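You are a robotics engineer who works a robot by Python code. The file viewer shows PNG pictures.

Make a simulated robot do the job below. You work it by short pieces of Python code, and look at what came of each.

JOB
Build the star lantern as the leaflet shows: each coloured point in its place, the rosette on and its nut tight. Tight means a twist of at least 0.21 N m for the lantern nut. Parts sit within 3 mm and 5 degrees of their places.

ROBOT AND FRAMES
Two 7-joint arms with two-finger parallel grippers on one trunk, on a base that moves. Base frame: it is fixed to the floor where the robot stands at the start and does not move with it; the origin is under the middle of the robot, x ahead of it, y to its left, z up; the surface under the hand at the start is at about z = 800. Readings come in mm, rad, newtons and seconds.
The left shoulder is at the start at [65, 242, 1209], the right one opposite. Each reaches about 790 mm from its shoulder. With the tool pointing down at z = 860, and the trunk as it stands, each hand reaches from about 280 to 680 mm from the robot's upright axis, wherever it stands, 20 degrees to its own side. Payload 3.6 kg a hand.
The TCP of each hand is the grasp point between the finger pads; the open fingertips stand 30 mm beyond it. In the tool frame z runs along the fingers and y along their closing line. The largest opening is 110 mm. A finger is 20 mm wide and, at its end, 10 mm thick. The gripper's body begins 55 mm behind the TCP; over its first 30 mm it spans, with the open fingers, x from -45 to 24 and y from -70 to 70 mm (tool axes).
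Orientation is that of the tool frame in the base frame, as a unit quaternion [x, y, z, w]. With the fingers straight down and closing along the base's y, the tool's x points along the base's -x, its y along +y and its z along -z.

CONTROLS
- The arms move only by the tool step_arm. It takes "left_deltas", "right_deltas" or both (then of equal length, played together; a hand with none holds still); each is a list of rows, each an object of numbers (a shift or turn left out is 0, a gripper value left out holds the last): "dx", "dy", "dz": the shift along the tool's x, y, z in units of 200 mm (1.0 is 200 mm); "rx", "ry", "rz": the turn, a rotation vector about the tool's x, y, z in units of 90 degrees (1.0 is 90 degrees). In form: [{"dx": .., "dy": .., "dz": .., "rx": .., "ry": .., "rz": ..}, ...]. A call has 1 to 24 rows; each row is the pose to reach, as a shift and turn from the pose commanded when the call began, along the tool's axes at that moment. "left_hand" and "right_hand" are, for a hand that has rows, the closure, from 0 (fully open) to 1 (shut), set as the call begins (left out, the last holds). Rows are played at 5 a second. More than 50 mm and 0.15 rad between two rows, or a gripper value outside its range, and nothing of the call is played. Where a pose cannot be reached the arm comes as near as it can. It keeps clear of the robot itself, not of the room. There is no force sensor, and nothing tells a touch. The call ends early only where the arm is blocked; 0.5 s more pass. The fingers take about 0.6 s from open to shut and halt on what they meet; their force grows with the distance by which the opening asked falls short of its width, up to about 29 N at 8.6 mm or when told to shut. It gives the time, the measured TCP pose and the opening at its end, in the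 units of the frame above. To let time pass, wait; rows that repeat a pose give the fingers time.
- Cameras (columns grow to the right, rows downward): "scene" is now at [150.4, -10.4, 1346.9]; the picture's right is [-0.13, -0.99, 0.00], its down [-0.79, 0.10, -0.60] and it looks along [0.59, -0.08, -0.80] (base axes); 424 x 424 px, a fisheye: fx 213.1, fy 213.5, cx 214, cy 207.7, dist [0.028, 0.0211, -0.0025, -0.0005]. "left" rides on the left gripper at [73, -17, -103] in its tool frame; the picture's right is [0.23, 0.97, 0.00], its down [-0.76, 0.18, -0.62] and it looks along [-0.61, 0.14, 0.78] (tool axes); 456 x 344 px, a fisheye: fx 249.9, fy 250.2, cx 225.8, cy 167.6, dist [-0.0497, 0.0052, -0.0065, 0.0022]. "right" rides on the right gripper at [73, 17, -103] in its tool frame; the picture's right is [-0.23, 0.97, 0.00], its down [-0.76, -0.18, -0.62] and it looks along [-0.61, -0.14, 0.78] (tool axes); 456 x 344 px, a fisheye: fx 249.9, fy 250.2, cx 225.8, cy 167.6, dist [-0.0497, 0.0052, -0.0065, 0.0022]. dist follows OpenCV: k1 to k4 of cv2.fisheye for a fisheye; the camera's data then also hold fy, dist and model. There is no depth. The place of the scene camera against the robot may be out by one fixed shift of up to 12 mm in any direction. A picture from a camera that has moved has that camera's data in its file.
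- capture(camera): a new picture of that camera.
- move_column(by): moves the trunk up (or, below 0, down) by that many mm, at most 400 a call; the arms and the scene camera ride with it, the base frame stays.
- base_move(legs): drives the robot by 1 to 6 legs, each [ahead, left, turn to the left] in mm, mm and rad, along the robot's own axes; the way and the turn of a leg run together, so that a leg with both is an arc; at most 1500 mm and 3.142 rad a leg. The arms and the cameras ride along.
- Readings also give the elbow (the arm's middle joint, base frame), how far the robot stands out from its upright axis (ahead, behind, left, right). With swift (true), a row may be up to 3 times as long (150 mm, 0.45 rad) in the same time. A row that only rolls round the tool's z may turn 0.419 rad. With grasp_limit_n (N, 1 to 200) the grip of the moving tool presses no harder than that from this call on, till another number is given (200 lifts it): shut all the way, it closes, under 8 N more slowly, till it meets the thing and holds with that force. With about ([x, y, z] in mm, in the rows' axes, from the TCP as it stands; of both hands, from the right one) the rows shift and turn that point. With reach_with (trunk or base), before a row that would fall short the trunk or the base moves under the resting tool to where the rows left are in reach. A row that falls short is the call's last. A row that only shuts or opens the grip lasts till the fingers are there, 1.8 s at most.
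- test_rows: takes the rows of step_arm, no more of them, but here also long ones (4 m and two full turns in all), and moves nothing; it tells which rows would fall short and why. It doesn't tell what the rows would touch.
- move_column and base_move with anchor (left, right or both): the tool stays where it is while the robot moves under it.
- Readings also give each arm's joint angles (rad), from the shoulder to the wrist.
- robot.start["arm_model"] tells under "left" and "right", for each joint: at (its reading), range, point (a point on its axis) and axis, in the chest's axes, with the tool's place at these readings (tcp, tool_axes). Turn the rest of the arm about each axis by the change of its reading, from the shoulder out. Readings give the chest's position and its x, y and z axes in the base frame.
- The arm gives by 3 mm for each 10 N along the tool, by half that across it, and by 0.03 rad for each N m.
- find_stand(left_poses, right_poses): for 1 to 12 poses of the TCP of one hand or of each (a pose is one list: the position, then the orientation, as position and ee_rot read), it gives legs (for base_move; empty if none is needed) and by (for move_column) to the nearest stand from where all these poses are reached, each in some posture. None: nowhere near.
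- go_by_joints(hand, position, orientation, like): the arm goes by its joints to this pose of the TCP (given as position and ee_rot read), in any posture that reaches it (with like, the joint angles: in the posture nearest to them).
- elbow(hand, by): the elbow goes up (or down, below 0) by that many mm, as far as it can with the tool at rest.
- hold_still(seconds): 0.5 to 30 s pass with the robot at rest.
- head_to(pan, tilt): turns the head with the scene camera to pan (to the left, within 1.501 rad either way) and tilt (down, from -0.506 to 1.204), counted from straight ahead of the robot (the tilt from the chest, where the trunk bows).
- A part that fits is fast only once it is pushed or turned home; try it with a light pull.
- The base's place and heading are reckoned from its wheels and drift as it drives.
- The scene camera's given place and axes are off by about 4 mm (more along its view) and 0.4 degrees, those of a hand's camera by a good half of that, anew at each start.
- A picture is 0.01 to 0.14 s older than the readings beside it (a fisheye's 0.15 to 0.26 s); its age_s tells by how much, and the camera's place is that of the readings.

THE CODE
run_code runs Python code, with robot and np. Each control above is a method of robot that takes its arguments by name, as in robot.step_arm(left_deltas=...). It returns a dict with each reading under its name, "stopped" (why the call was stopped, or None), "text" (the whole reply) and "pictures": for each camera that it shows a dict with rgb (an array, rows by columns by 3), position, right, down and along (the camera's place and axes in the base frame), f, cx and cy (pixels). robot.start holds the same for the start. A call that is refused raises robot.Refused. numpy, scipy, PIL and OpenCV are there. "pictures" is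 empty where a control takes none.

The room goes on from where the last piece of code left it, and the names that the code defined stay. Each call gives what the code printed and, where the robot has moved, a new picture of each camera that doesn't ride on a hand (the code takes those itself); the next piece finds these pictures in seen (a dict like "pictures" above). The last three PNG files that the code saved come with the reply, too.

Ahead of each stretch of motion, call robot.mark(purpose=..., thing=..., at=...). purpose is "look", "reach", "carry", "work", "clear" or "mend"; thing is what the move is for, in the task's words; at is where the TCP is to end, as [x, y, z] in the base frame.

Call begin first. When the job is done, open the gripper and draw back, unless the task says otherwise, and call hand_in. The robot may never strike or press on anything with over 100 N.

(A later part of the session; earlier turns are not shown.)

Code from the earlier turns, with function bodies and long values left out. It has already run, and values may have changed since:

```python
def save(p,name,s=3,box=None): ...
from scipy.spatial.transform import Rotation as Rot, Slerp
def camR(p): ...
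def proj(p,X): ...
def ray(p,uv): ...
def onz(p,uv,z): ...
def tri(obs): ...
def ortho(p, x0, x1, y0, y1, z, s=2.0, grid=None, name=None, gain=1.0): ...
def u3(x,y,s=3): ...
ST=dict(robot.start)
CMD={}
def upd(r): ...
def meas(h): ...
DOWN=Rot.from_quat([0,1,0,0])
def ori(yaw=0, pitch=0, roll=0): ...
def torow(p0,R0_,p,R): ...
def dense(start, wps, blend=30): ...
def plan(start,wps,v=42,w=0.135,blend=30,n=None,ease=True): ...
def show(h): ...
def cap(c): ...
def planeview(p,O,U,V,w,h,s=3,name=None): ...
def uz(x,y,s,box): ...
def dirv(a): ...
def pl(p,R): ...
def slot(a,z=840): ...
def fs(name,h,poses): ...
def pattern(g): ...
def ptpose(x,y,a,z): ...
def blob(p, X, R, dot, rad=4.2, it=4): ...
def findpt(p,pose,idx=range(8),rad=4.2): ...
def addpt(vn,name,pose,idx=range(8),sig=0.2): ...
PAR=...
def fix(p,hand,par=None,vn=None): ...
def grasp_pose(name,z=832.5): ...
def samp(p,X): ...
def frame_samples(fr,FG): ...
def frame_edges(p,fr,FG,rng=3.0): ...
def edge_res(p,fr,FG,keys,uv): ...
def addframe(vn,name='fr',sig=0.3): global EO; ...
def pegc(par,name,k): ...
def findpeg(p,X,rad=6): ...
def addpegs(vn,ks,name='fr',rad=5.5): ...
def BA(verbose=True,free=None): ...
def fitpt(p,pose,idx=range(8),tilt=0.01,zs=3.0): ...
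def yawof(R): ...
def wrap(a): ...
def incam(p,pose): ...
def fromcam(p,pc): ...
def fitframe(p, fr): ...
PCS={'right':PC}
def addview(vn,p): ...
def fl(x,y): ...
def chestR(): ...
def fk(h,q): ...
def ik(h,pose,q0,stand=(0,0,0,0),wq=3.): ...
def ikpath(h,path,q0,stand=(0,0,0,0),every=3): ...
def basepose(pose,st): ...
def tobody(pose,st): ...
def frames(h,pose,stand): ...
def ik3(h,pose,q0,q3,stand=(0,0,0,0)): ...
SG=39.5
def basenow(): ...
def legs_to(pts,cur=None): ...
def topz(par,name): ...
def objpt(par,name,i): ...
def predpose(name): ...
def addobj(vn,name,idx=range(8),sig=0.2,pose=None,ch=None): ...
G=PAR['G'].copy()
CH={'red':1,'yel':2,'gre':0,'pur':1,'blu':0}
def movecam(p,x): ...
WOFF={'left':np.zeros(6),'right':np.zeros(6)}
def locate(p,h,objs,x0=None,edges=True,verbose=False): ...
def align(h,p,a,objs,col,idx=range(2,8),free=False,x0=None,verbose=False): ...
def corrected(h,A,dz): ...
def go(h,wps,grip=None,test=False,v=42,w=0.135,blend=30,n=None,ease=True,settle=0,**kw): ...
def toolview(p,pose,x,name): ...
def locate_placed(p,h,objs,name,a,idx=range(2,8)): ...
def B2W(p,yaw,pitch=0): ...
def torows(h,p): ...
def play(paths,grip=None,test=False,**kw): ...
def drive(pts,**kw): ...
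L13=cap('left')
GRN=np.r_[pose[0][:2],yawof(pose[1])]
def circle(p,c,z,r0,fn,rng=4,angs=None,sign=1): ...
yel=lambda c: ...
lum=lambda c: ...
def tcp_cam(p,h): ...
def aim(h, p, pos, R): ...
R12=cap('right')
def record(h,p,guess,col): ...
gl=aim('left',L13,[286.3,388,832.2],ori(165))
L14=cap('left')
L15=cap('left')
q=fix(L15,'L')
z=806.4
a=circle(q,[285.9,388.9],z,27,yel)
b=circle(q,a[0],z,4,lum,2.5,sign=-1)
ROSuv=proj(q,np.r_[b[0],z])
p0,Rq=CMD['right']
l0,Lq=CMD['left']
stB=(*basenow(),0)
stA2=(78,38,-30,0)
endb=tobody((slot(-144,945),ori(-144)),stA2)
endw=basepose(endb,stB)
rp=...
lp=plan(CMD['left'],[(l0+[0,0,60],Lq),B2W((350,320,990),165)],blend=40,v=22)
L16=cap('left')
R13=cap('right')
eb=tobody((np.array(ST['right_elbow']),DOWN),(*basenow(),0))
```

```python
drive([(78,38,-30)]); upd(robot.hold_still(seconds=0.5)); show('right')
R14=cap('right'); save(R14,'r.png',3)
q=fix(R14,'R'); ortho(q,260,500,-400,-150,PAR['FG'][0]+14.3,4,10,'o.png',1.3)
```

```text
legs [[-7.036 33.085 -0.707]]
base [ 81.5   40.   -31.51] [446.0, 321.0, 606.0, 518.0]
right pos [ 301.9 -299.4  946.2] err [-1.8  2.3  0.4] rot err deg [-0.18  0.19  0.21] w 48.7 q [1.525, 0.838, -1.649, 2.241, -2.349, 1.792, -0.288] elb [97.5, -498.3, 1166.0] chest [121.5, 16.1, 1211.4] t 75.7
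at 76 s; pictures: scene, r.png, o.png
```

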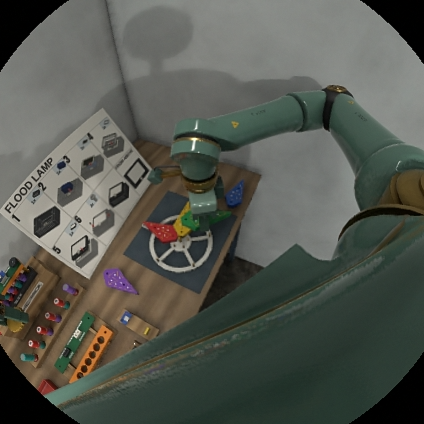

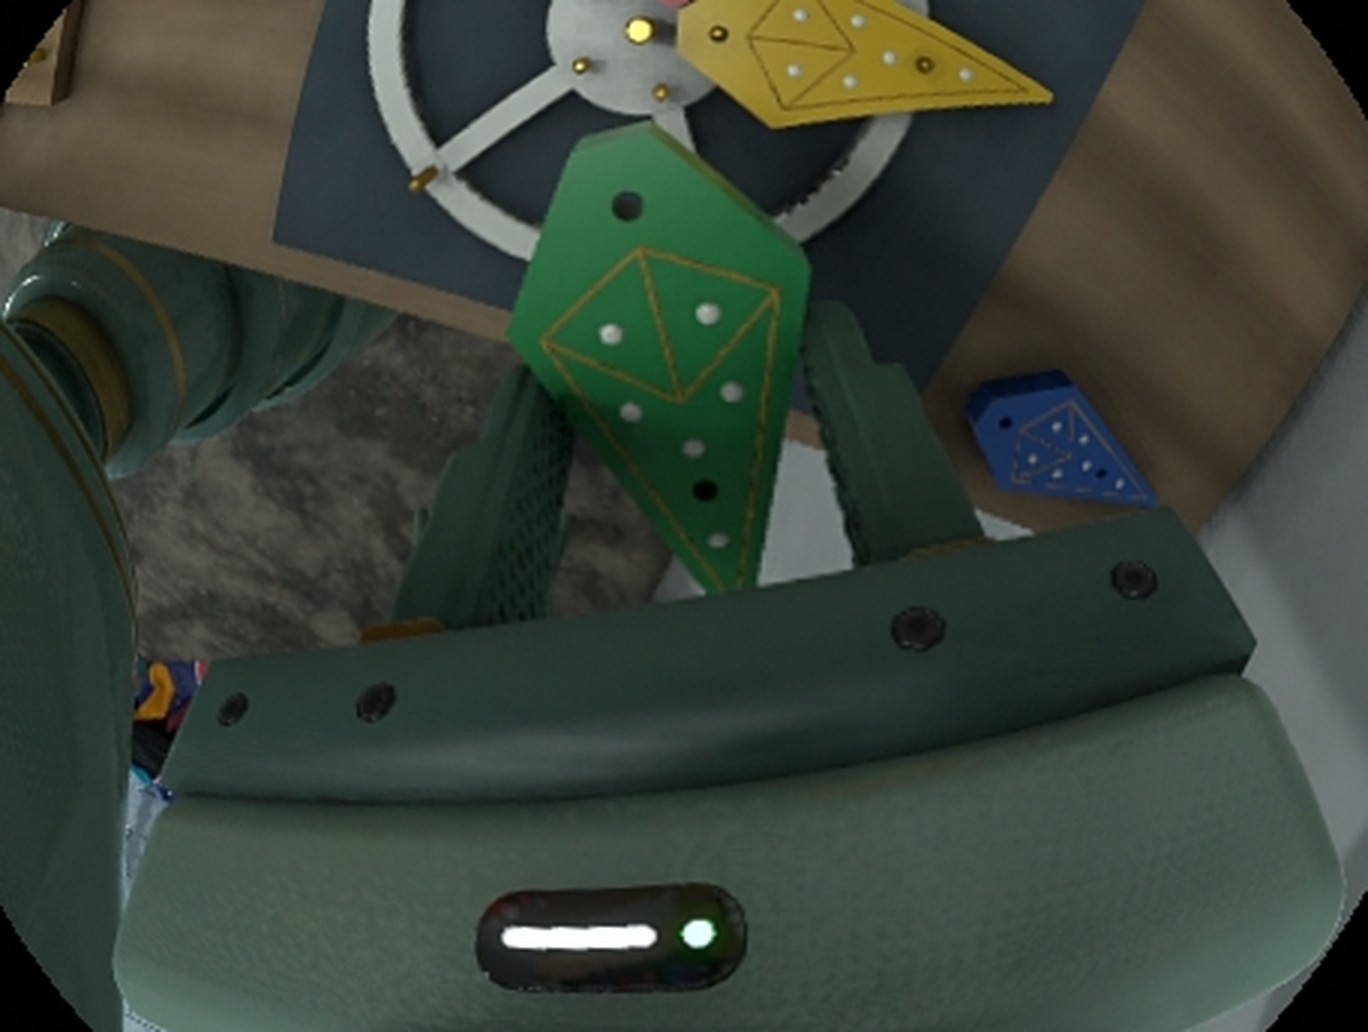

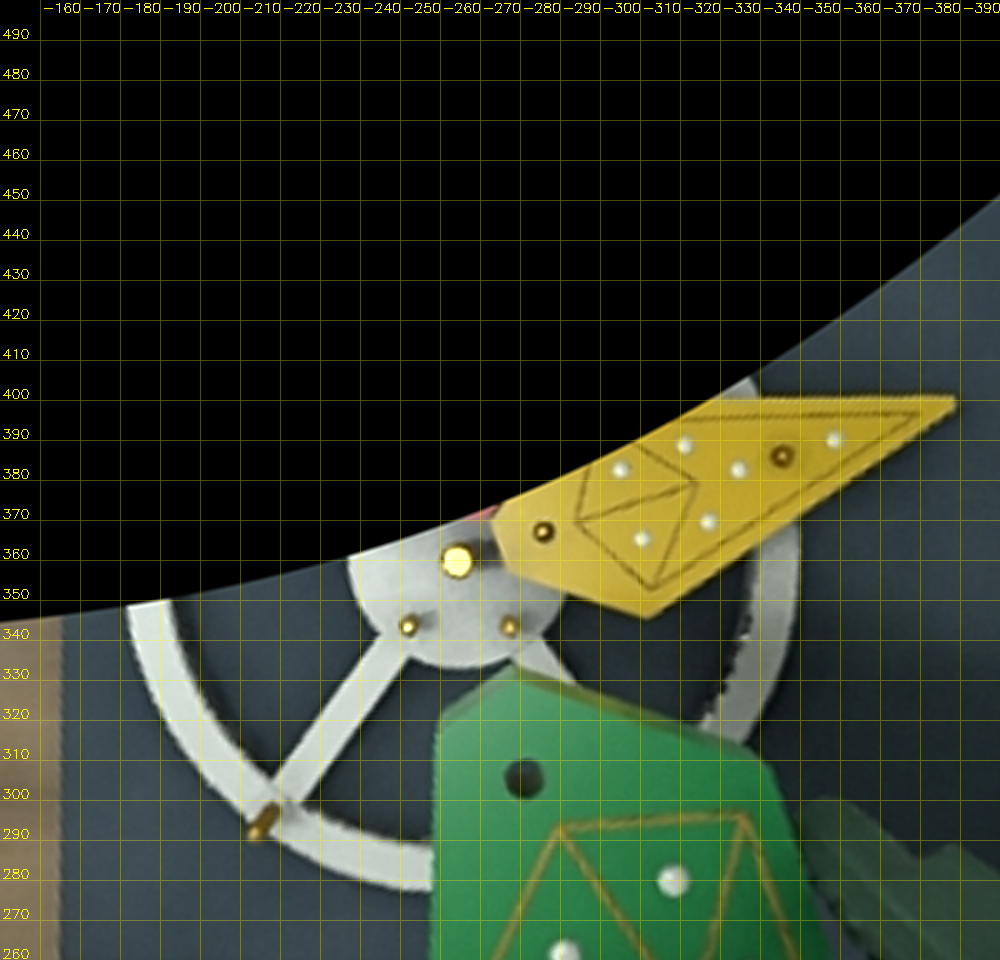

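```python
objsG={'yellowP':range(2,8),'blue':range(8)}
A=align('right',R14,-144,objsG,'gre',x0=[1,2.3,0,0,0,0],verbose=True)
t=corrected('right',A,21.5-A['gap']); tm=corrected('right',A,60-A['gap']); print(t[0])
go('right',[tm,t],v=25,settle=2); show('right')
R15=cap('right'); save(R15,'r.png',3)
A=align('right',R15,-144,{'yellowP':range(2,8)},'gre',verbose=True)
```

```text
[(('yellowP', 2), [-0.1, -0.1]), (('yellowP', 3), [-0.1, -0.1]), (('yellowP', 4), [-0.3, -0.1]), (('yellowP', 5), [-0.2, -0.1]), (('yellowP', 6), [-0.2, -0.1]), (('yellowP', 7), [-0.3, -0.2]), (('blue', 0), [0.2, 0.1]), (('blue', 1), [-0.1, -0.0]), (('blue', 2), [0.0, 0.1]), (('blue', 3), [0.0, 0.1]), (('blue', 4), [-0.0, 0.0]), (('blue', 5), [0.0, 0.1]), (('blue', 6), [-0.1, -0.0]), (('blue', 7), [-0.1, -0.1])]
edges 64 rms 0.12 dots 14 rms 0.12 cam [ 1.8  3.9 -1.2] [-6.   3.7  6.6] sd [0.7 0.3 0.2 1.  2.7 0.5]
slip [-0.16  0.43 -0.01] [ 0.   -0.01  0.33] rms 0.12 tilt [0.36 0.84] | shift [ 8.29 -1.61] turn 0.61 gap 101.9
[ 312.03944755 -303.42162954  865.42787245]
right pos [ 311.5 -301.5  865.8] err [-0.5  1.9  0.4] rot err deg [-0.1   0.33  0.07] w 48.7 q [1.365, 0.787, -1.723, 2.103, -2.468, 1.639, -0.272] elb [100.6, -488.3, 1126.1] chest [121.4, 16.1, 1211.4] t 77.9
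[(('yellowP', 2), [-0.1, 0.0]), (('yellowP', 3), [0.0, -0.0]), (('yellowP', 4), [-0.3, 0.0]), (('yellowP', 5), [-0.3, -0.1]), (('yellowP', 6), [-0.3, -0.1]), (('yellowP', 7), [-0.4, -0.0])]
edges 63 rms 0.14 dots 6 rms 0.14 cam [-0.8  4.2 -0.7] [-2.8  1.9  9.2] sd [0.3 0.3 0.1 1.5 1.8 0.8]
slip [-0.16  0.42 -0.  ] [ 0.   -0.01  0.32] rms 0.10 tilt [0.43 0.78] | shift [0.24 0.23] turn -0.02 gap 22.2
at 78 s; pictures: scene, r.png
```

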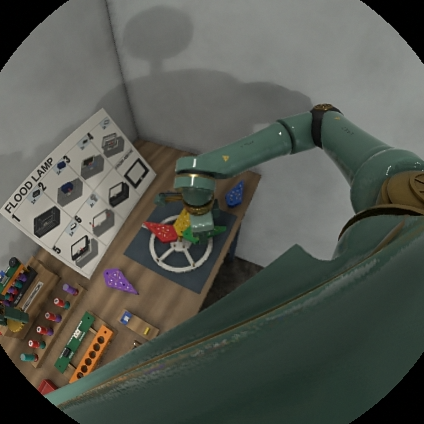

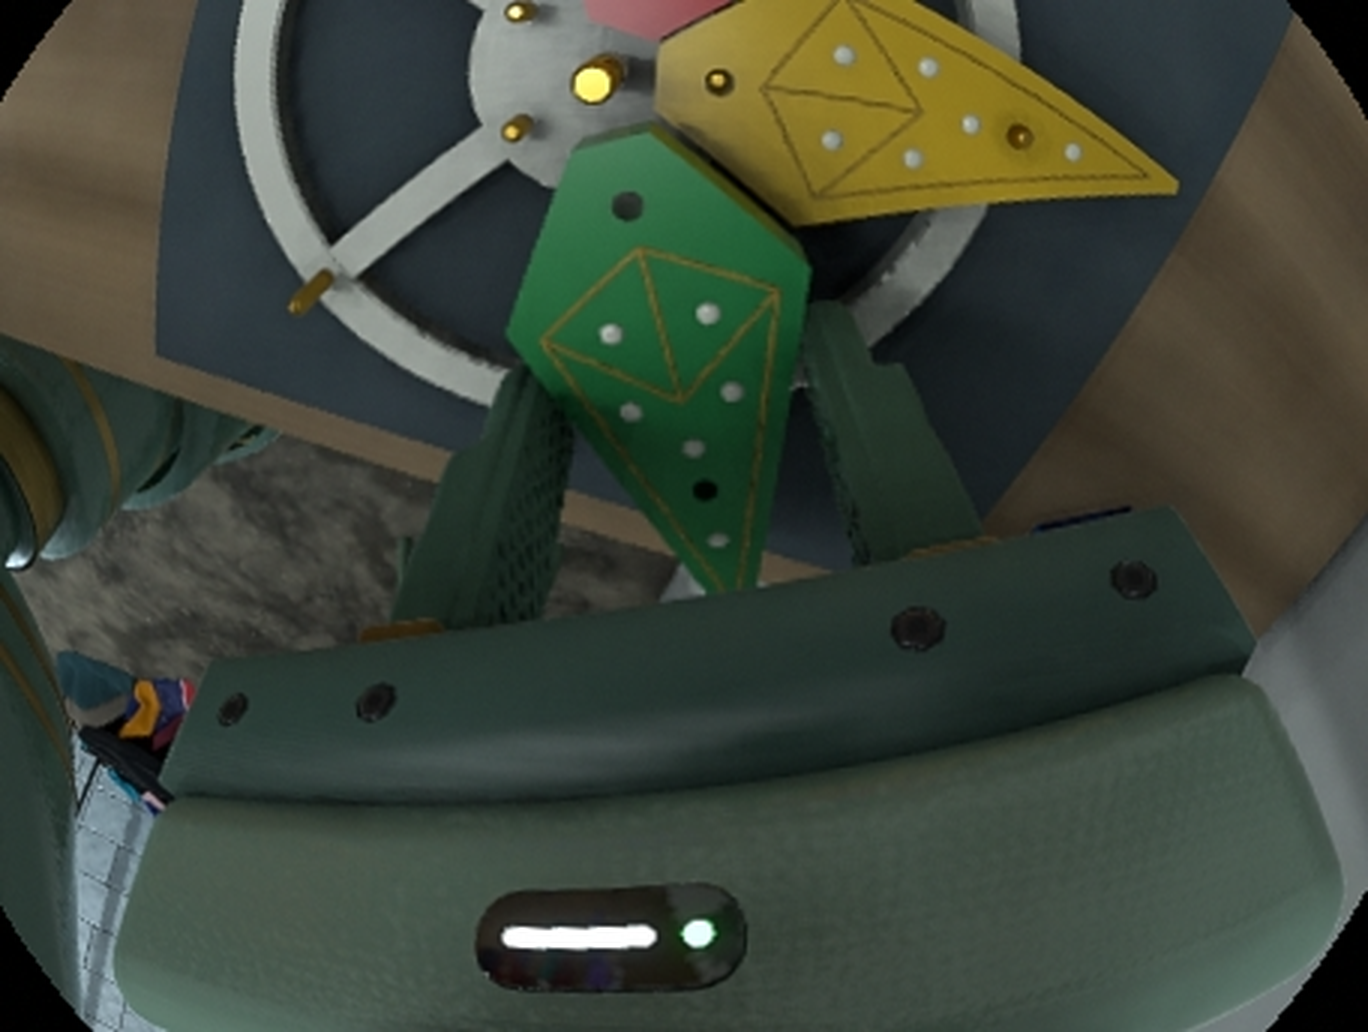

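```python
def corrected(h,A,dz,level=0.8):
    p,R=CMD[h]; nz=A['pose'][1].apply([0,0,1]); Z=Rot.from_euler('z',A['da'],degrees=True)*Rot.from_rotvec(level*np.array([nz[1],-nz[0],0])); m=A['mid']-A['off'][:3]
    d=Rot.from_euler('z',-A['off'][5]).apply(A['d'])
    return (m+Z.apply(p-m)+d+[0,0,dz],Z*R)
t1=corrected('right',A,-3); t2=corrected('right',A,-A['gap']-0.2)
go('right',[t1,t2],v=5,blend=0,settle=2); show('right')
R16=cap('right'); save(R16,'r.png',3)
A=align('right',R16,-144,{'yellowP':range(2,8)},'gre',free=True)
```

```text
right pos [ 311.3 -300.1  843.6] err [-0.8  3.4  0.7] rot err deg [-0.15  0.38  0.09] w 48.7 q [1.314, 0.778, -1.731, 2.059, -2.489, 1.583, -0.269] elb [103.9, -487.5, 1116.7] chest [121.3, 16.2, 1211.4] t 79.6
edges 65 rms 0.15 dots 6 rms 0.13 cam [ 0.1  4.2 -0.8] [-4.2  1.2  5.7] sd [0.2 0.2 0.1 1.3 1.5 0.8]
slip [-0.25  0.47 -0.13] [-0.61 -0.42  0.45] rms 0.06 tilt [-0.21  0.73] | shift [ 0.06 -0.26] turn 0.02 gap 0.1
at 80 s; pictures: scene, r.png
```

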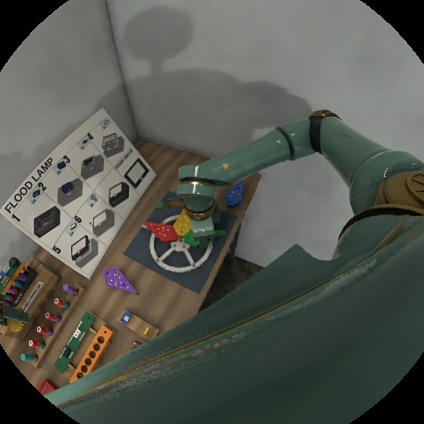

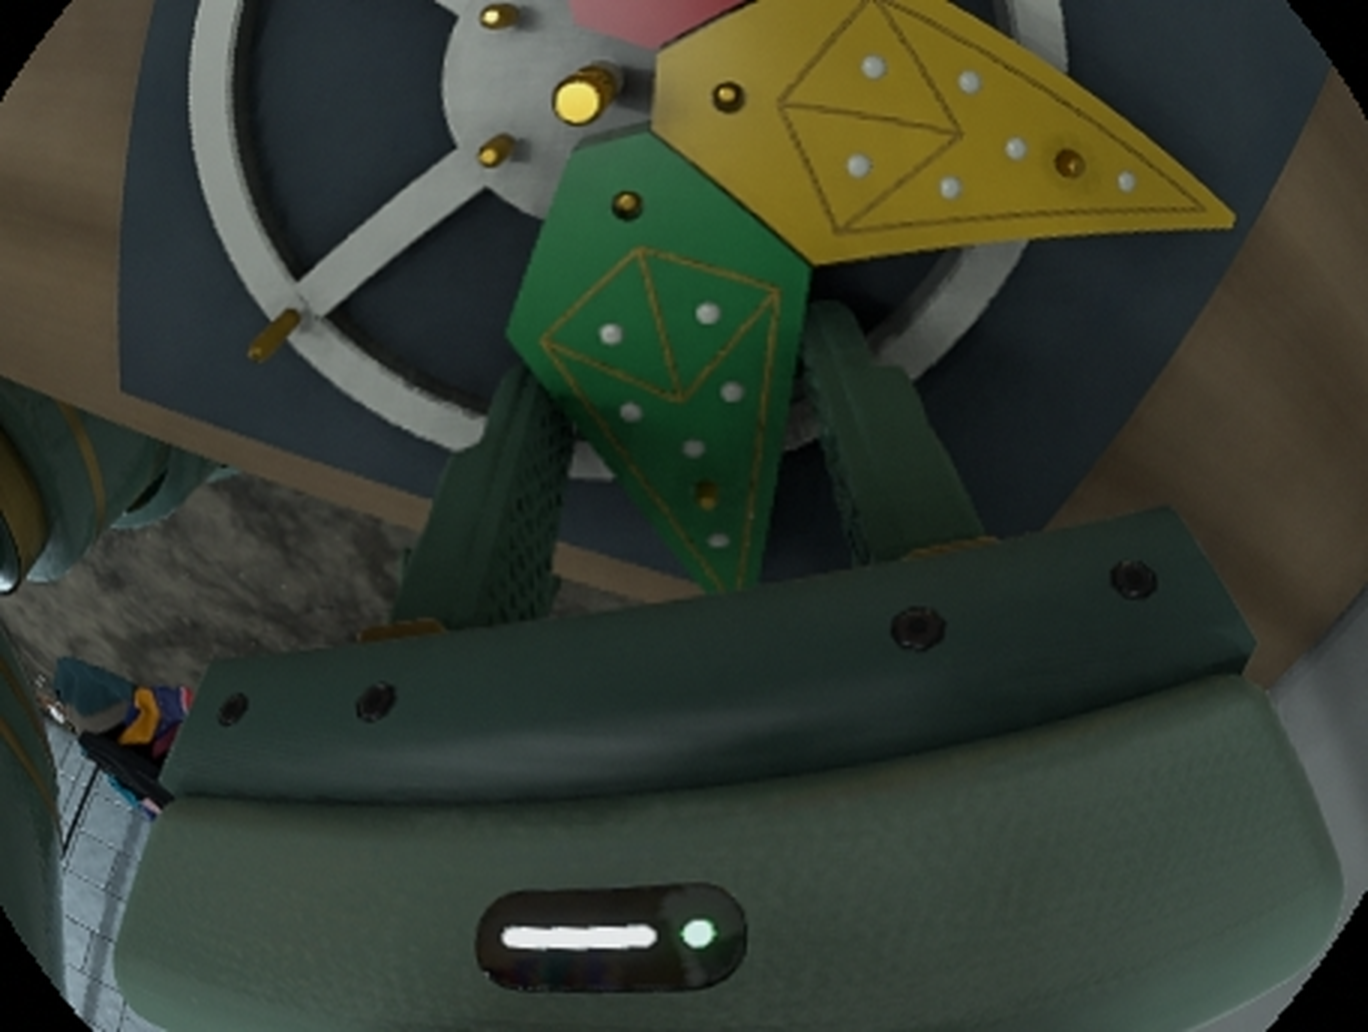

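```python
robot.mark(purpose='clear',thing='green point',at=(CMD['right'][0]+[0,0,55]).tolist())
go('right',[CMD['right']],grip=0.36,n=1)
R17=cap('right')
locate_placed(R17,'right',{},'yellowP',-72); locate_placed(R17,'right',{'yellowP':range(2,8)},'greenP',-144)
def odom(h,X): 
    # true bench point -> where the readings put it
    o=WOFF[h]; c=np.r_[CMD[h][0][:2],0]; X=np.array(X,float)
    return c+Rot.from_euler('z',-o[5]).apply(X-np.r_[o[:2],0]-c)
x,y,a=PAR['purple']; hp=odom('right',np.array([x,y,888])+SG*dirv(a))+[0,-2,0]; print(hp)
p0,Rq=CMD['right']; wp=[(p0+[0,0,62],Rq),(hp,ori(a-.4))]
tt=go('right',wp,test=True)['text']; print(tt)
if 'every row' in tt:
    robot.mark(purpose='reach',thing='purple point',at=[float(hp[0]),float(hp[1]),833])
    go('right',wp,v=35,blend=25,settle=2); show('right')
    R18=cap('right'); save(R18,'r.png',3)
    q=fix(R18,'R'); q['dotch']=1; X0=onz(q,proj(q,odom('right',[x,y,PAR['zt'][0]])),PAR['zt'][0])
    pose,rms=fitpt(q,ptpose(X0[0],X0[1],a-.4,PAR['zt'][0]),tilt=.002,zs=1); print(pose[0],yawof(pose[1]),rms)
```

```text
edges 60 rms 0.08 dots 0 rms 0.00 cam [ 2.7  2.9 -1. ] [1.1 2.2 3.7] sd [0.4 0.4 0.1 1.8 2.2 2.5]
yellowP off [-0.25 -0.11  0.4 ] turn 0.05 rms 0.06
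[ 368.05 -283.78  -72.04] 0.09
edges 60 rms 0.07 dots 6 rms 0.08 cam [ 2.7  2.8 -1. ] [1.7 2.8 3.5] sd [0.2 0.2 0.1 1.2 1.6 0.8]
greenP off [0.21 0.12 0.41] turn -0.30 rms 0.03
[ 343.68 -275.45 -144.38] 0.07
[454.7827341 -86.1490003 888.       ]
every row is in reach
right pos [450.2 -80.3 885.9] err [-4.6  5.8 -2.1] rot err deg [0.   0.11 0.26] w 70.6 q [1.337, -0.04, -1.613, 1.527, -2.517, 1.855, 0.478] elb [282.8, -315.3, 1098.4] chest [121.6, 16.1, 1211.1] t 82.8
[497.35783194 -84.32346049 814.75957011] 178.5074582924764 0.07943468044413088
at 83 s; pictures: scene, r.png
```

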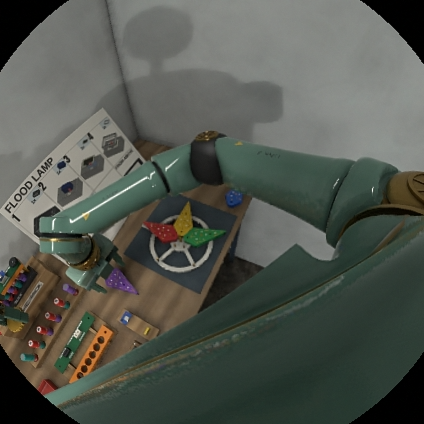

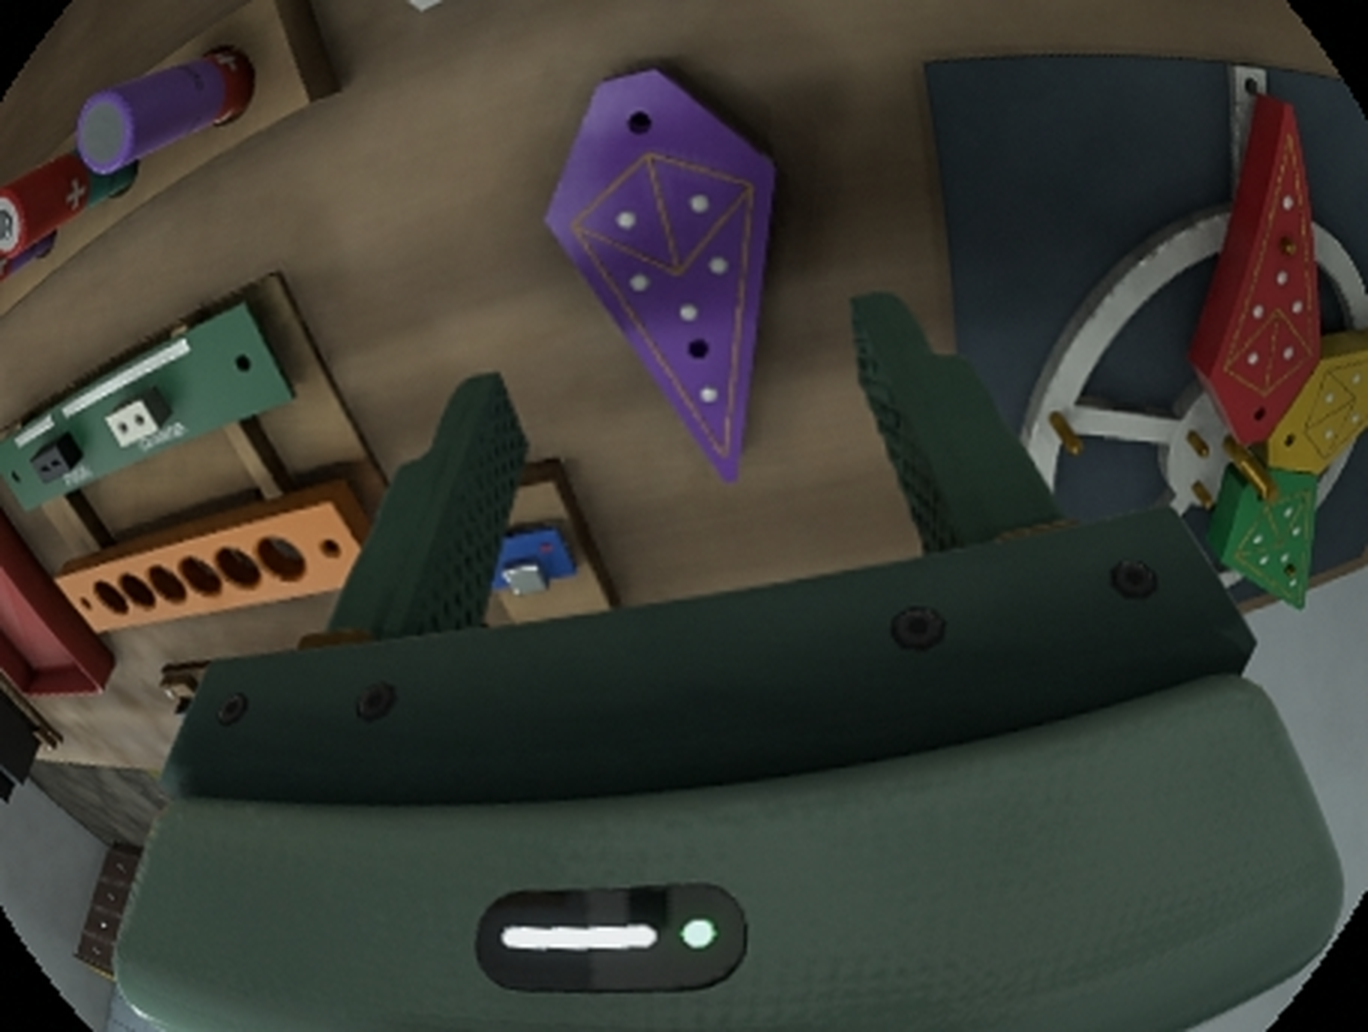

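```python
def pick(h,p,guess,col,flip=False):
    q=fix(p,h[0].upper()); q['dotch']=CH[col]; pose,rms=fitpt(q,guess,tilt=.002,zs=2); a=yawof(pose[1])
    CMD[h]=(tcp_cam(p,h),CMD[h][1])
    gp=(pose[0]+SG*dirv(a)+[0,0,18.4],Rot.from_euler('z',wrap(a-(180 if flip else 0)-(yawof(p['tcp'][1])+180)),degrees=True)*CMD[h][1]); print('grasp',gp[0].round(1),round(rms,2))
    robot.mark(purpose='reach',thing=NAMES[col],at=gp[0].tolist())
    r=go(h,[(gp[0]+[0,0,25],gp[1]),gp],v=22,blend=15); show(h)
    if r['stopped']: return None
    go(h,[gp],grip=1,n=1,grasp_limit_n=20); show(h)
    p2=cap(h); record(h,p2,pose,col); return p2
NAMES={'pur':'purple point','blu':'blue point'}
R19=pick('right',R18,pose,'pur'); save(R19,'r2.png',2)
if R19 is not None and 45<ST['right_gripper_width']<52:
    p0,Rq=CMD['right']; hv=odom('right',slot(144,885))
    robot.mark(purpose='carry',thing='purple point',at=slot(144,842).tolist())
    Rh=Rot.from_euler('z',wrap(144-.3-yawof(R19['tcp'][1])-180),degrees=True)*Rq
    go('right',[(p0+[0,0,62],Rq),(hv,Rh)],v=32,blend=28,settle=2); show('right')
    R20=cap('right'); save(R20,'r.png',3)
    A=align('right',R20,144,{'greenP':range(2,8)},'pur',verbose=True)
```

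```text
grasp [457.9 -83.3 833.2] 0.08
right pos [458.8 -83.9 834.3] err [ 0.9 -0.6  1.1] rot err deg [0.   0.11 0.5 ] w 70.6 q [1.283, -0.061, -1.695, 1.408, -2.487, 1.702, 0.49] elb [279.9, -306.5, 1078.5] chest [121.6, 16.3, 1211.2] t 84.1
right pos [458.8 -83.8 834.4] err [ 0.9 -0.5  1.2] rot err deg [0.   0.11 0.5 ] w 49.9 q [1.283, -0.063, -1.695, 1.408, -2.485, 1.702, 0.49] elb [279.9, -306.5, 1078.5] chest [121.6, 16.2, 1211.2] t 85.0
held [37.22 -0.39 19.13] 178.11 rms 0.15 tilt [-0.02 -0.07]
right pos [ 310.4 -229.2  887.5] err [ 1.9 -0.2  2.5] rot err deg [-0.07  0.14  0.43] w 49.3 q [1.267, 0.621, -1.597, 2.194, -2.62, 1.888, 1.07] elb [140.8, -460.3, 1097.9] chest [121.5, 16.2, 1211.8] t 87.5
[(('greenP', 2), [0.0, 0.0]), (('greenP', 3), [0.2, 0.2]), (('greenP', 4), [-0.1, 0.0]), (('greenP', 5), [0.1, -0.1]), (('greenP', 6), [-0.0, 0.1]), (('greenP', 7), [-0.2, -0.1])]
edges 58 rms 0.12 dots 6 rms 0.12 cam [ 0.8  4.3 -0.4] [-0.1 -2.8  2.1] sd [0.3 0.4 0.1 2.  1.7 0.9]
slip [-0.75 -0.46  0.01] [ 0.02  0.02 -0.31] rms 0.18 tilt [-0.17  0.22] | shift [ 2.12 -1.35] turn 1.02 gap 43.6
at 88 s; pictures: scene, r2.png, r.png
```

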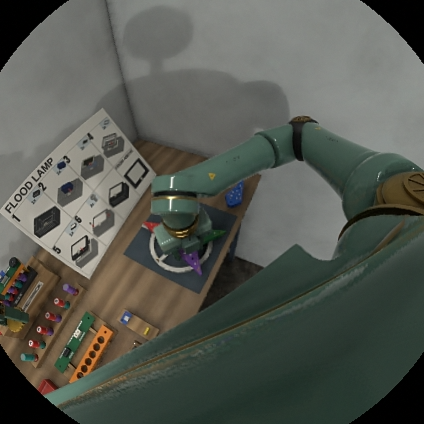

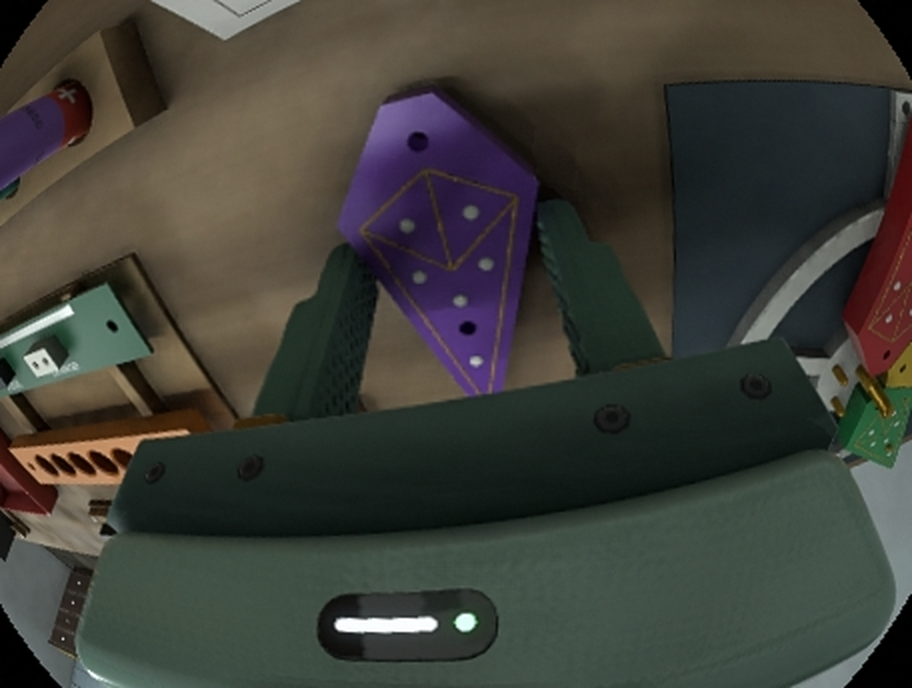

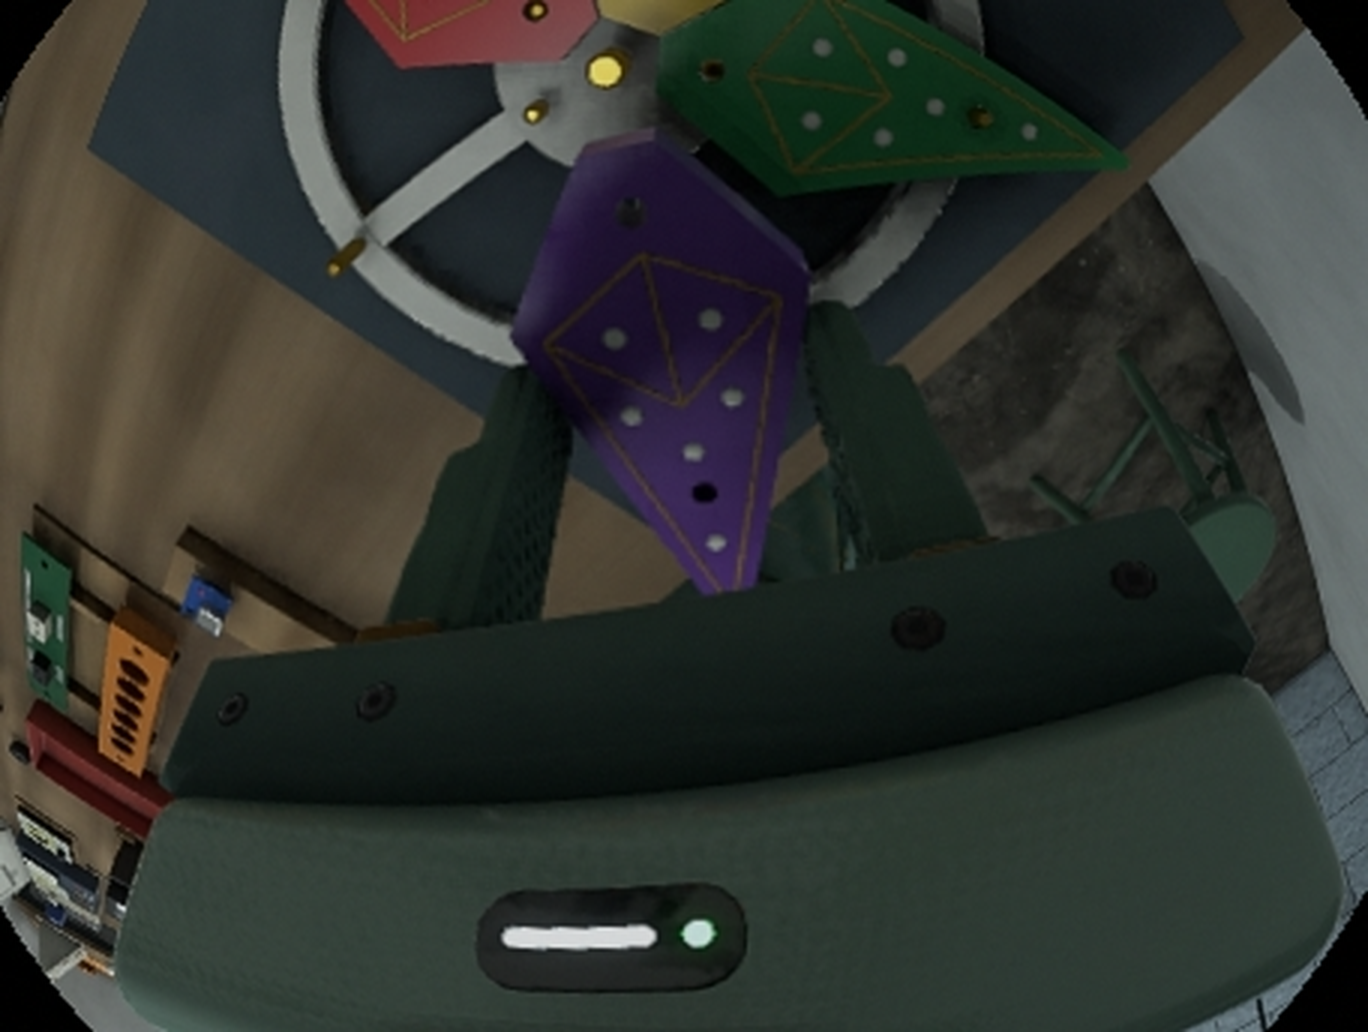

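```python
A2=align('right',R20,144,{'greenP':range(2,8)},'pur',idx=range(1,8),free=True)
go('right',[corrected('right',A,21-A['gap'])],v=12,settle=2); show('right')
R21=cap('right'); A=align('right',R21,144,{'greenP':range(2,8)},'pur',idx=range(1,8))
if np.abs(A['d']).max()<1.0 and abs(A['da'])<.6:
    go('right',[corrected('right',A,-2.5),corrected('right',A,-A['gap']-0.2)],v=5,blend=0,settle=2); show('right')
    R22=cap('right'); save(R22,'r.png',3)
    A=align('right',R22,144,{'greenP':range(2,8)},'pur',free=True)
```

```text
edges 58 rms 0.12 dots 6 rms 0.12 cam [ 0.8  4.3 -0.4] [-0.1 -2.8  2.1] sd [0.3 0.4 0.1 2.  1.7 0.9]
slip [-0.6  -0.62  0.27] [ 0.16  0.04 -0.28] rms 0.17 tilt [-0.15  0.07] | shift [ 1.98 -1.2 ] turn 0.99 gap 43.9
right pos [ 312.8 -230.5  865.5] err [2.2 0.  3.1] rot err deg [-0.14 -0.03  0.25] w 49.3 q [1.229, 0.616, -1.62, 2.147, -2.644, 1.838, 1.051] elb [137.1, -459.0, 1086.2] chest [121.3, 16.2, 1211.9] t 88.6
edges 49 rms 0.13 dots 6 rms 0.08 cam [ 1.3  3.1 -1. ] [-0.   1.4  3.4] sd [0.3 0.3 0.1 1.7 1.5 1. ]
slip [-0.73 -0.49  0.01] [ 0.01  0.02 -0.28] rms 0.19 tilt [-0.03  0.16] | shift [-0.39  0.86] turn 0.03 gap 21.1
right pos [ 311.1 -228.9  845. ] err [0.9 0.8 3.8] rot err deg [-0.27 -0.05  0.22] w 48.9 q [1.187, 0.613, -1.637, 2.11, -2.676, 1.794, 1.052] elb [136.1, -455.5, 1073.3] chest [121.1, 16.4, 1211.7] t 90.5
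edges 57 rms 0.09 dots 6 rms 0.08 cam [ 0.9  3.9 -0.7] [1.9 0.1 0.7] sd [0.2 0.2 0.1 1.6 1.2 0.8]
slip [ 0.44 -1.42 -0.66] [ 2.61  2.03 -0.42] rms 0.23 tilt [ 1.88 -2.52] | shift [ 0.31 -0.28] turn 0.29 gap 2.4
at 90 s; pictures: scene, r.png
```

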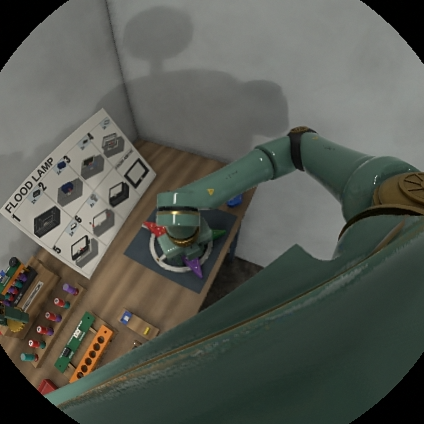

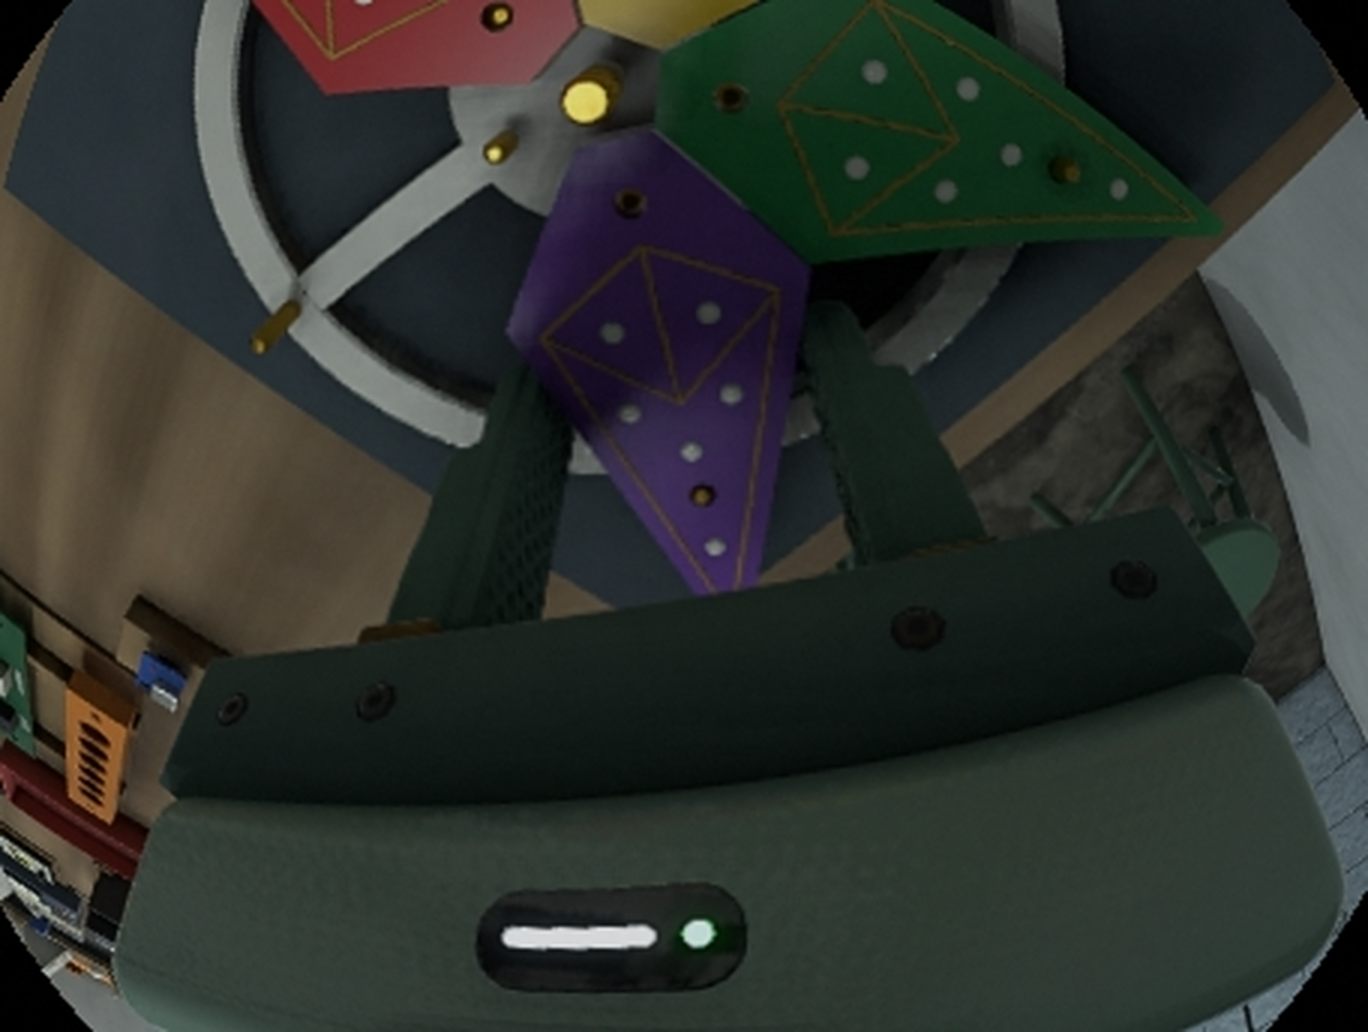

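```python
robot.mark(purpose='clear',thing='purple point',at=(CMD['right'][0]+[0,0,55]).tolist())
go('right',[CMD['right']],grip=0.36,n=1,settle=1); show('right')
R23=cap('right'); save(R23,'r.png',3)
def check_placed(p,h,objs,name,a,idx=range(2,8)):
    q,info=locate(p,h,objs); q['dotch']=CH[name[:3]]; f=PAR['fr']
    pose0=ptpose(*(f[:2]+PAR['FG'][5]*dirv(f[2]+a)[:2]),f[2]+a,topz(PAR,name)); pose,rms=fitpt(q,pose0,idx,tilt=.03,zs=3)
    print(info); print(name,'inner',(pose[0]-pose0[0]).round(2),'outer',(pose[0]+pose[1].apply([G[0],0,0])-pose0[0]-pose0[1].apply([G[0],0,0])).round(2),'tilt',np.degrees(pose[1].apply([0,0,1])[:2]).round(2),'rms %.2f'%rms)
check_placed(R23,'right',{'greenP':range(2,8)},'purpleP',144)
check_placed(R23,'right',{},'greenP',-144)
```

```text
right pos [ 309.6 -231.   843.7] err [-0.6 -1.3  2.5] rot err deg [-0.27 -0.05  0.22] w 69.8 q [1.185, 0.616, -1.639, 2.112, -2.676, 1.792, 1.052] elb [135.3, -456.1, 1073.6] chest [121.4, 16.2, 1211.8] t 91.2
edges 63 rms 0.10 dots 6 rms 0.06 cam [ 0.7  3.8 -0.1] [ 1.6  0.5 -1.6] sd [0.2 0.2 0.1 1.5 1.1 0.8]
purpleP inner [-0.33 -0.23  0.13] outer [-0.12  0.05  0.32] tilt [-0.23 -0.61] rms 0.10
edges 62 rms 0.10 dots 0 rms 0.00 cam [ 0.6  4.  -0.1] [ 0.6  0.2 -2.6] sd [0.5 0.4 0.1 1.9 2.2 2.8]
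greenP inner [0.06 0.19 0.44] outer [-0.15  0.48  0.29] tilt [-0.37  0.28] rms 0.04
at 91 s; pictures: scene, r.png
```

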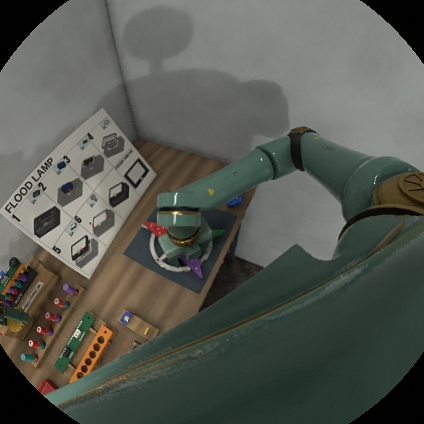

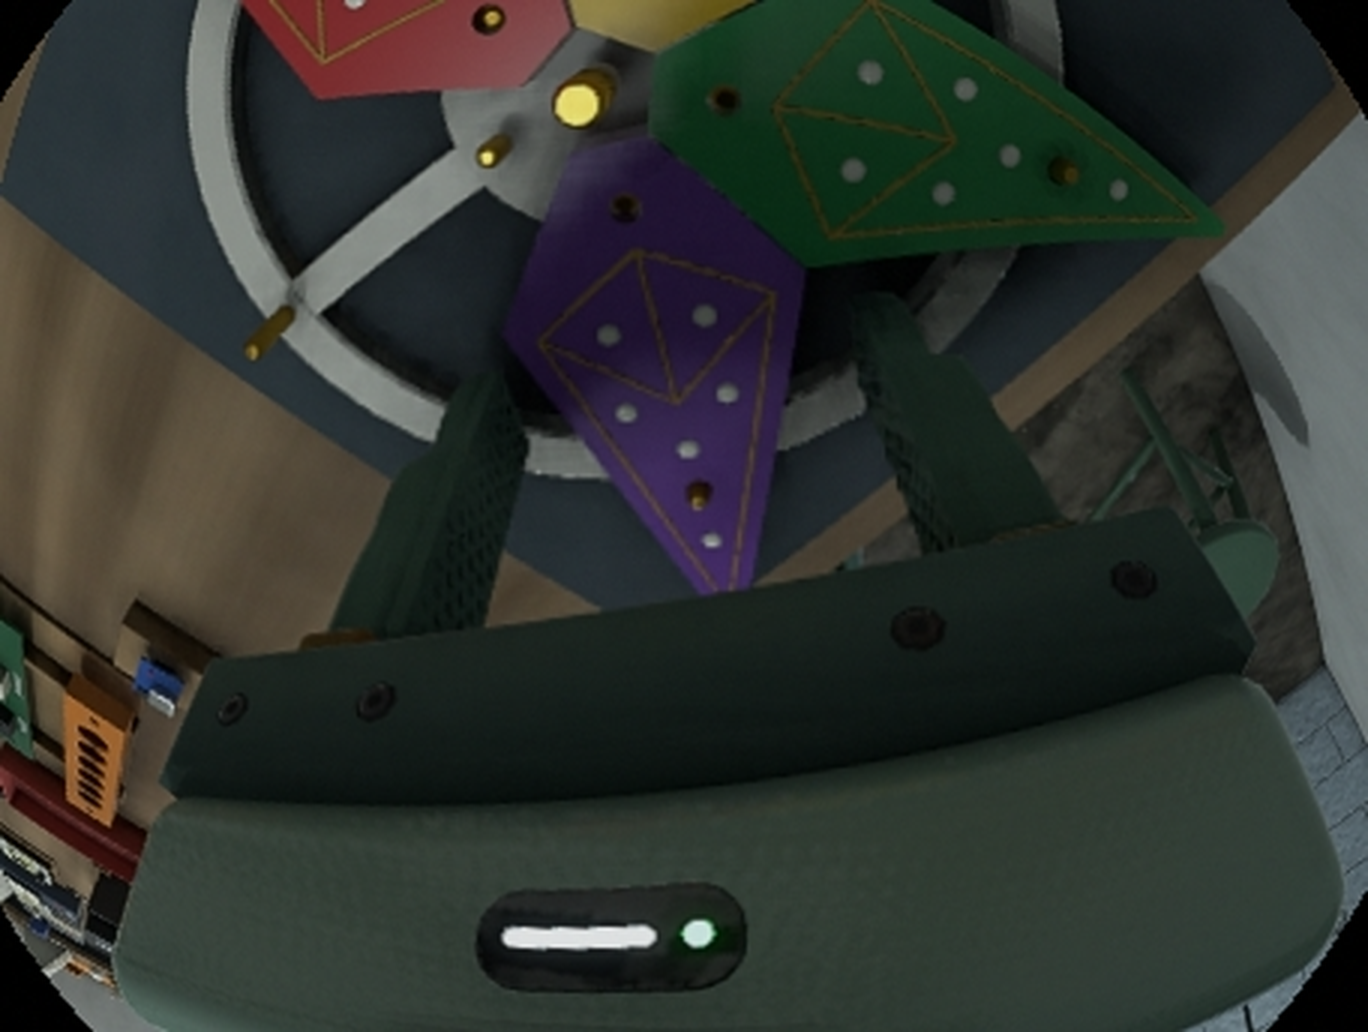

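```python
locate_placed(R23,'right',{'greenP':range(2,8)},'purpleP',144)
x,y,a=PAR['blue']; hp=odom('right',np.array([x,y,888])+SG*dirv(a)); print(hp)
CMD['right']=(tcp_cam(R23,'right'),CMD['right'][1]); p0,Rq=CMD['right']
Rh=Rot.from_euler('z',wrap(a+180-yawof(R23['tcp'][1])-180),degrees=True)*Rq
wp=[(p0+[0,0,58],Rq),(hp,Rh)]
tt=go('right',wp,test=True)['text']; print(tt)
ikpath('right',plan(CMD['right'],wp),ST['right_joint angles'],(*basenow(),0),every=3)
if 'every row' in tt:
    robot.mark(purpose='reach',thing='blue point',at=[float(hp[0]),float(hp[1]),833])
    go('right',wp,v=35,blend=25,settle=2); show('right')
    R24=cap('right'); save(R24,'r.png',3)
    q=fix(R24,'R'); q['dotch']=0; X0=odom('right',[x,y,PAR['zt'][0]])
    pose,rms=fitpt(q,ptpose(X0[0],X0[1],a,PAR['zt'][0]),tilt=.002,zs=1); print(pose[0],yawof(pose[1]),rms)
```

```text
edges 63 rms 0.10 dots 6 rms 0.06 cam [ 0.7  3.8 -0.1] [ 1.7  0.5 -1.6] sd [0.2 0.2 0.1 1.5 1.1 0.8]
purpleP off [-0.26 -0.28  0.35] turn -0.30 rms 0.11
[ 343.33 -249.7   143.62] 0.13
[ 282.44657566 -490.10678891  888.        ]
every row is in reach
0 [ 311. -232.  865.] [ 1.23  0.62 -1.61  2.14 -2.64  1.83  1.04] err 0.0 elbow [ 134. -459. 1085.]
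3 [ 303. -311.  897.] [ 1.25  0.84 -1.49  2.15 -2.53  1.84  1.1 ] err 0.0 elbow [  76. -490. 1112.]
6 [ 291. -409.  892.] [ 1.19  1.03 -1.38  2.   -2.44  1.75  1.17] err 0.0 elbow [  19. -501. 1124.]
9 [ 282. -490.  888.] [ 1.16  1.1  -1.31  1.8  -2.36  1.69  1.22] err 0.0 elbow [  -3. -503. 1131.]
right pos [ 283.6 -489.9  889.3] err [1.2 0.2 1.3] rot err deg [0.1  0.07 0.03] w 69.8 q [1.147, 1.112, -1.286, 1.812, -2.365, 1.7, 1.22] elb [-3.6, -503.0, 1131.7] chest [121.3, 16.1, 1211.8] t 94.0
[ 282.40313416 -449.00596787  815.41058972] -91.94268741962364 0.11916157177533584
at 94 s; pictures: scene, r.png
```

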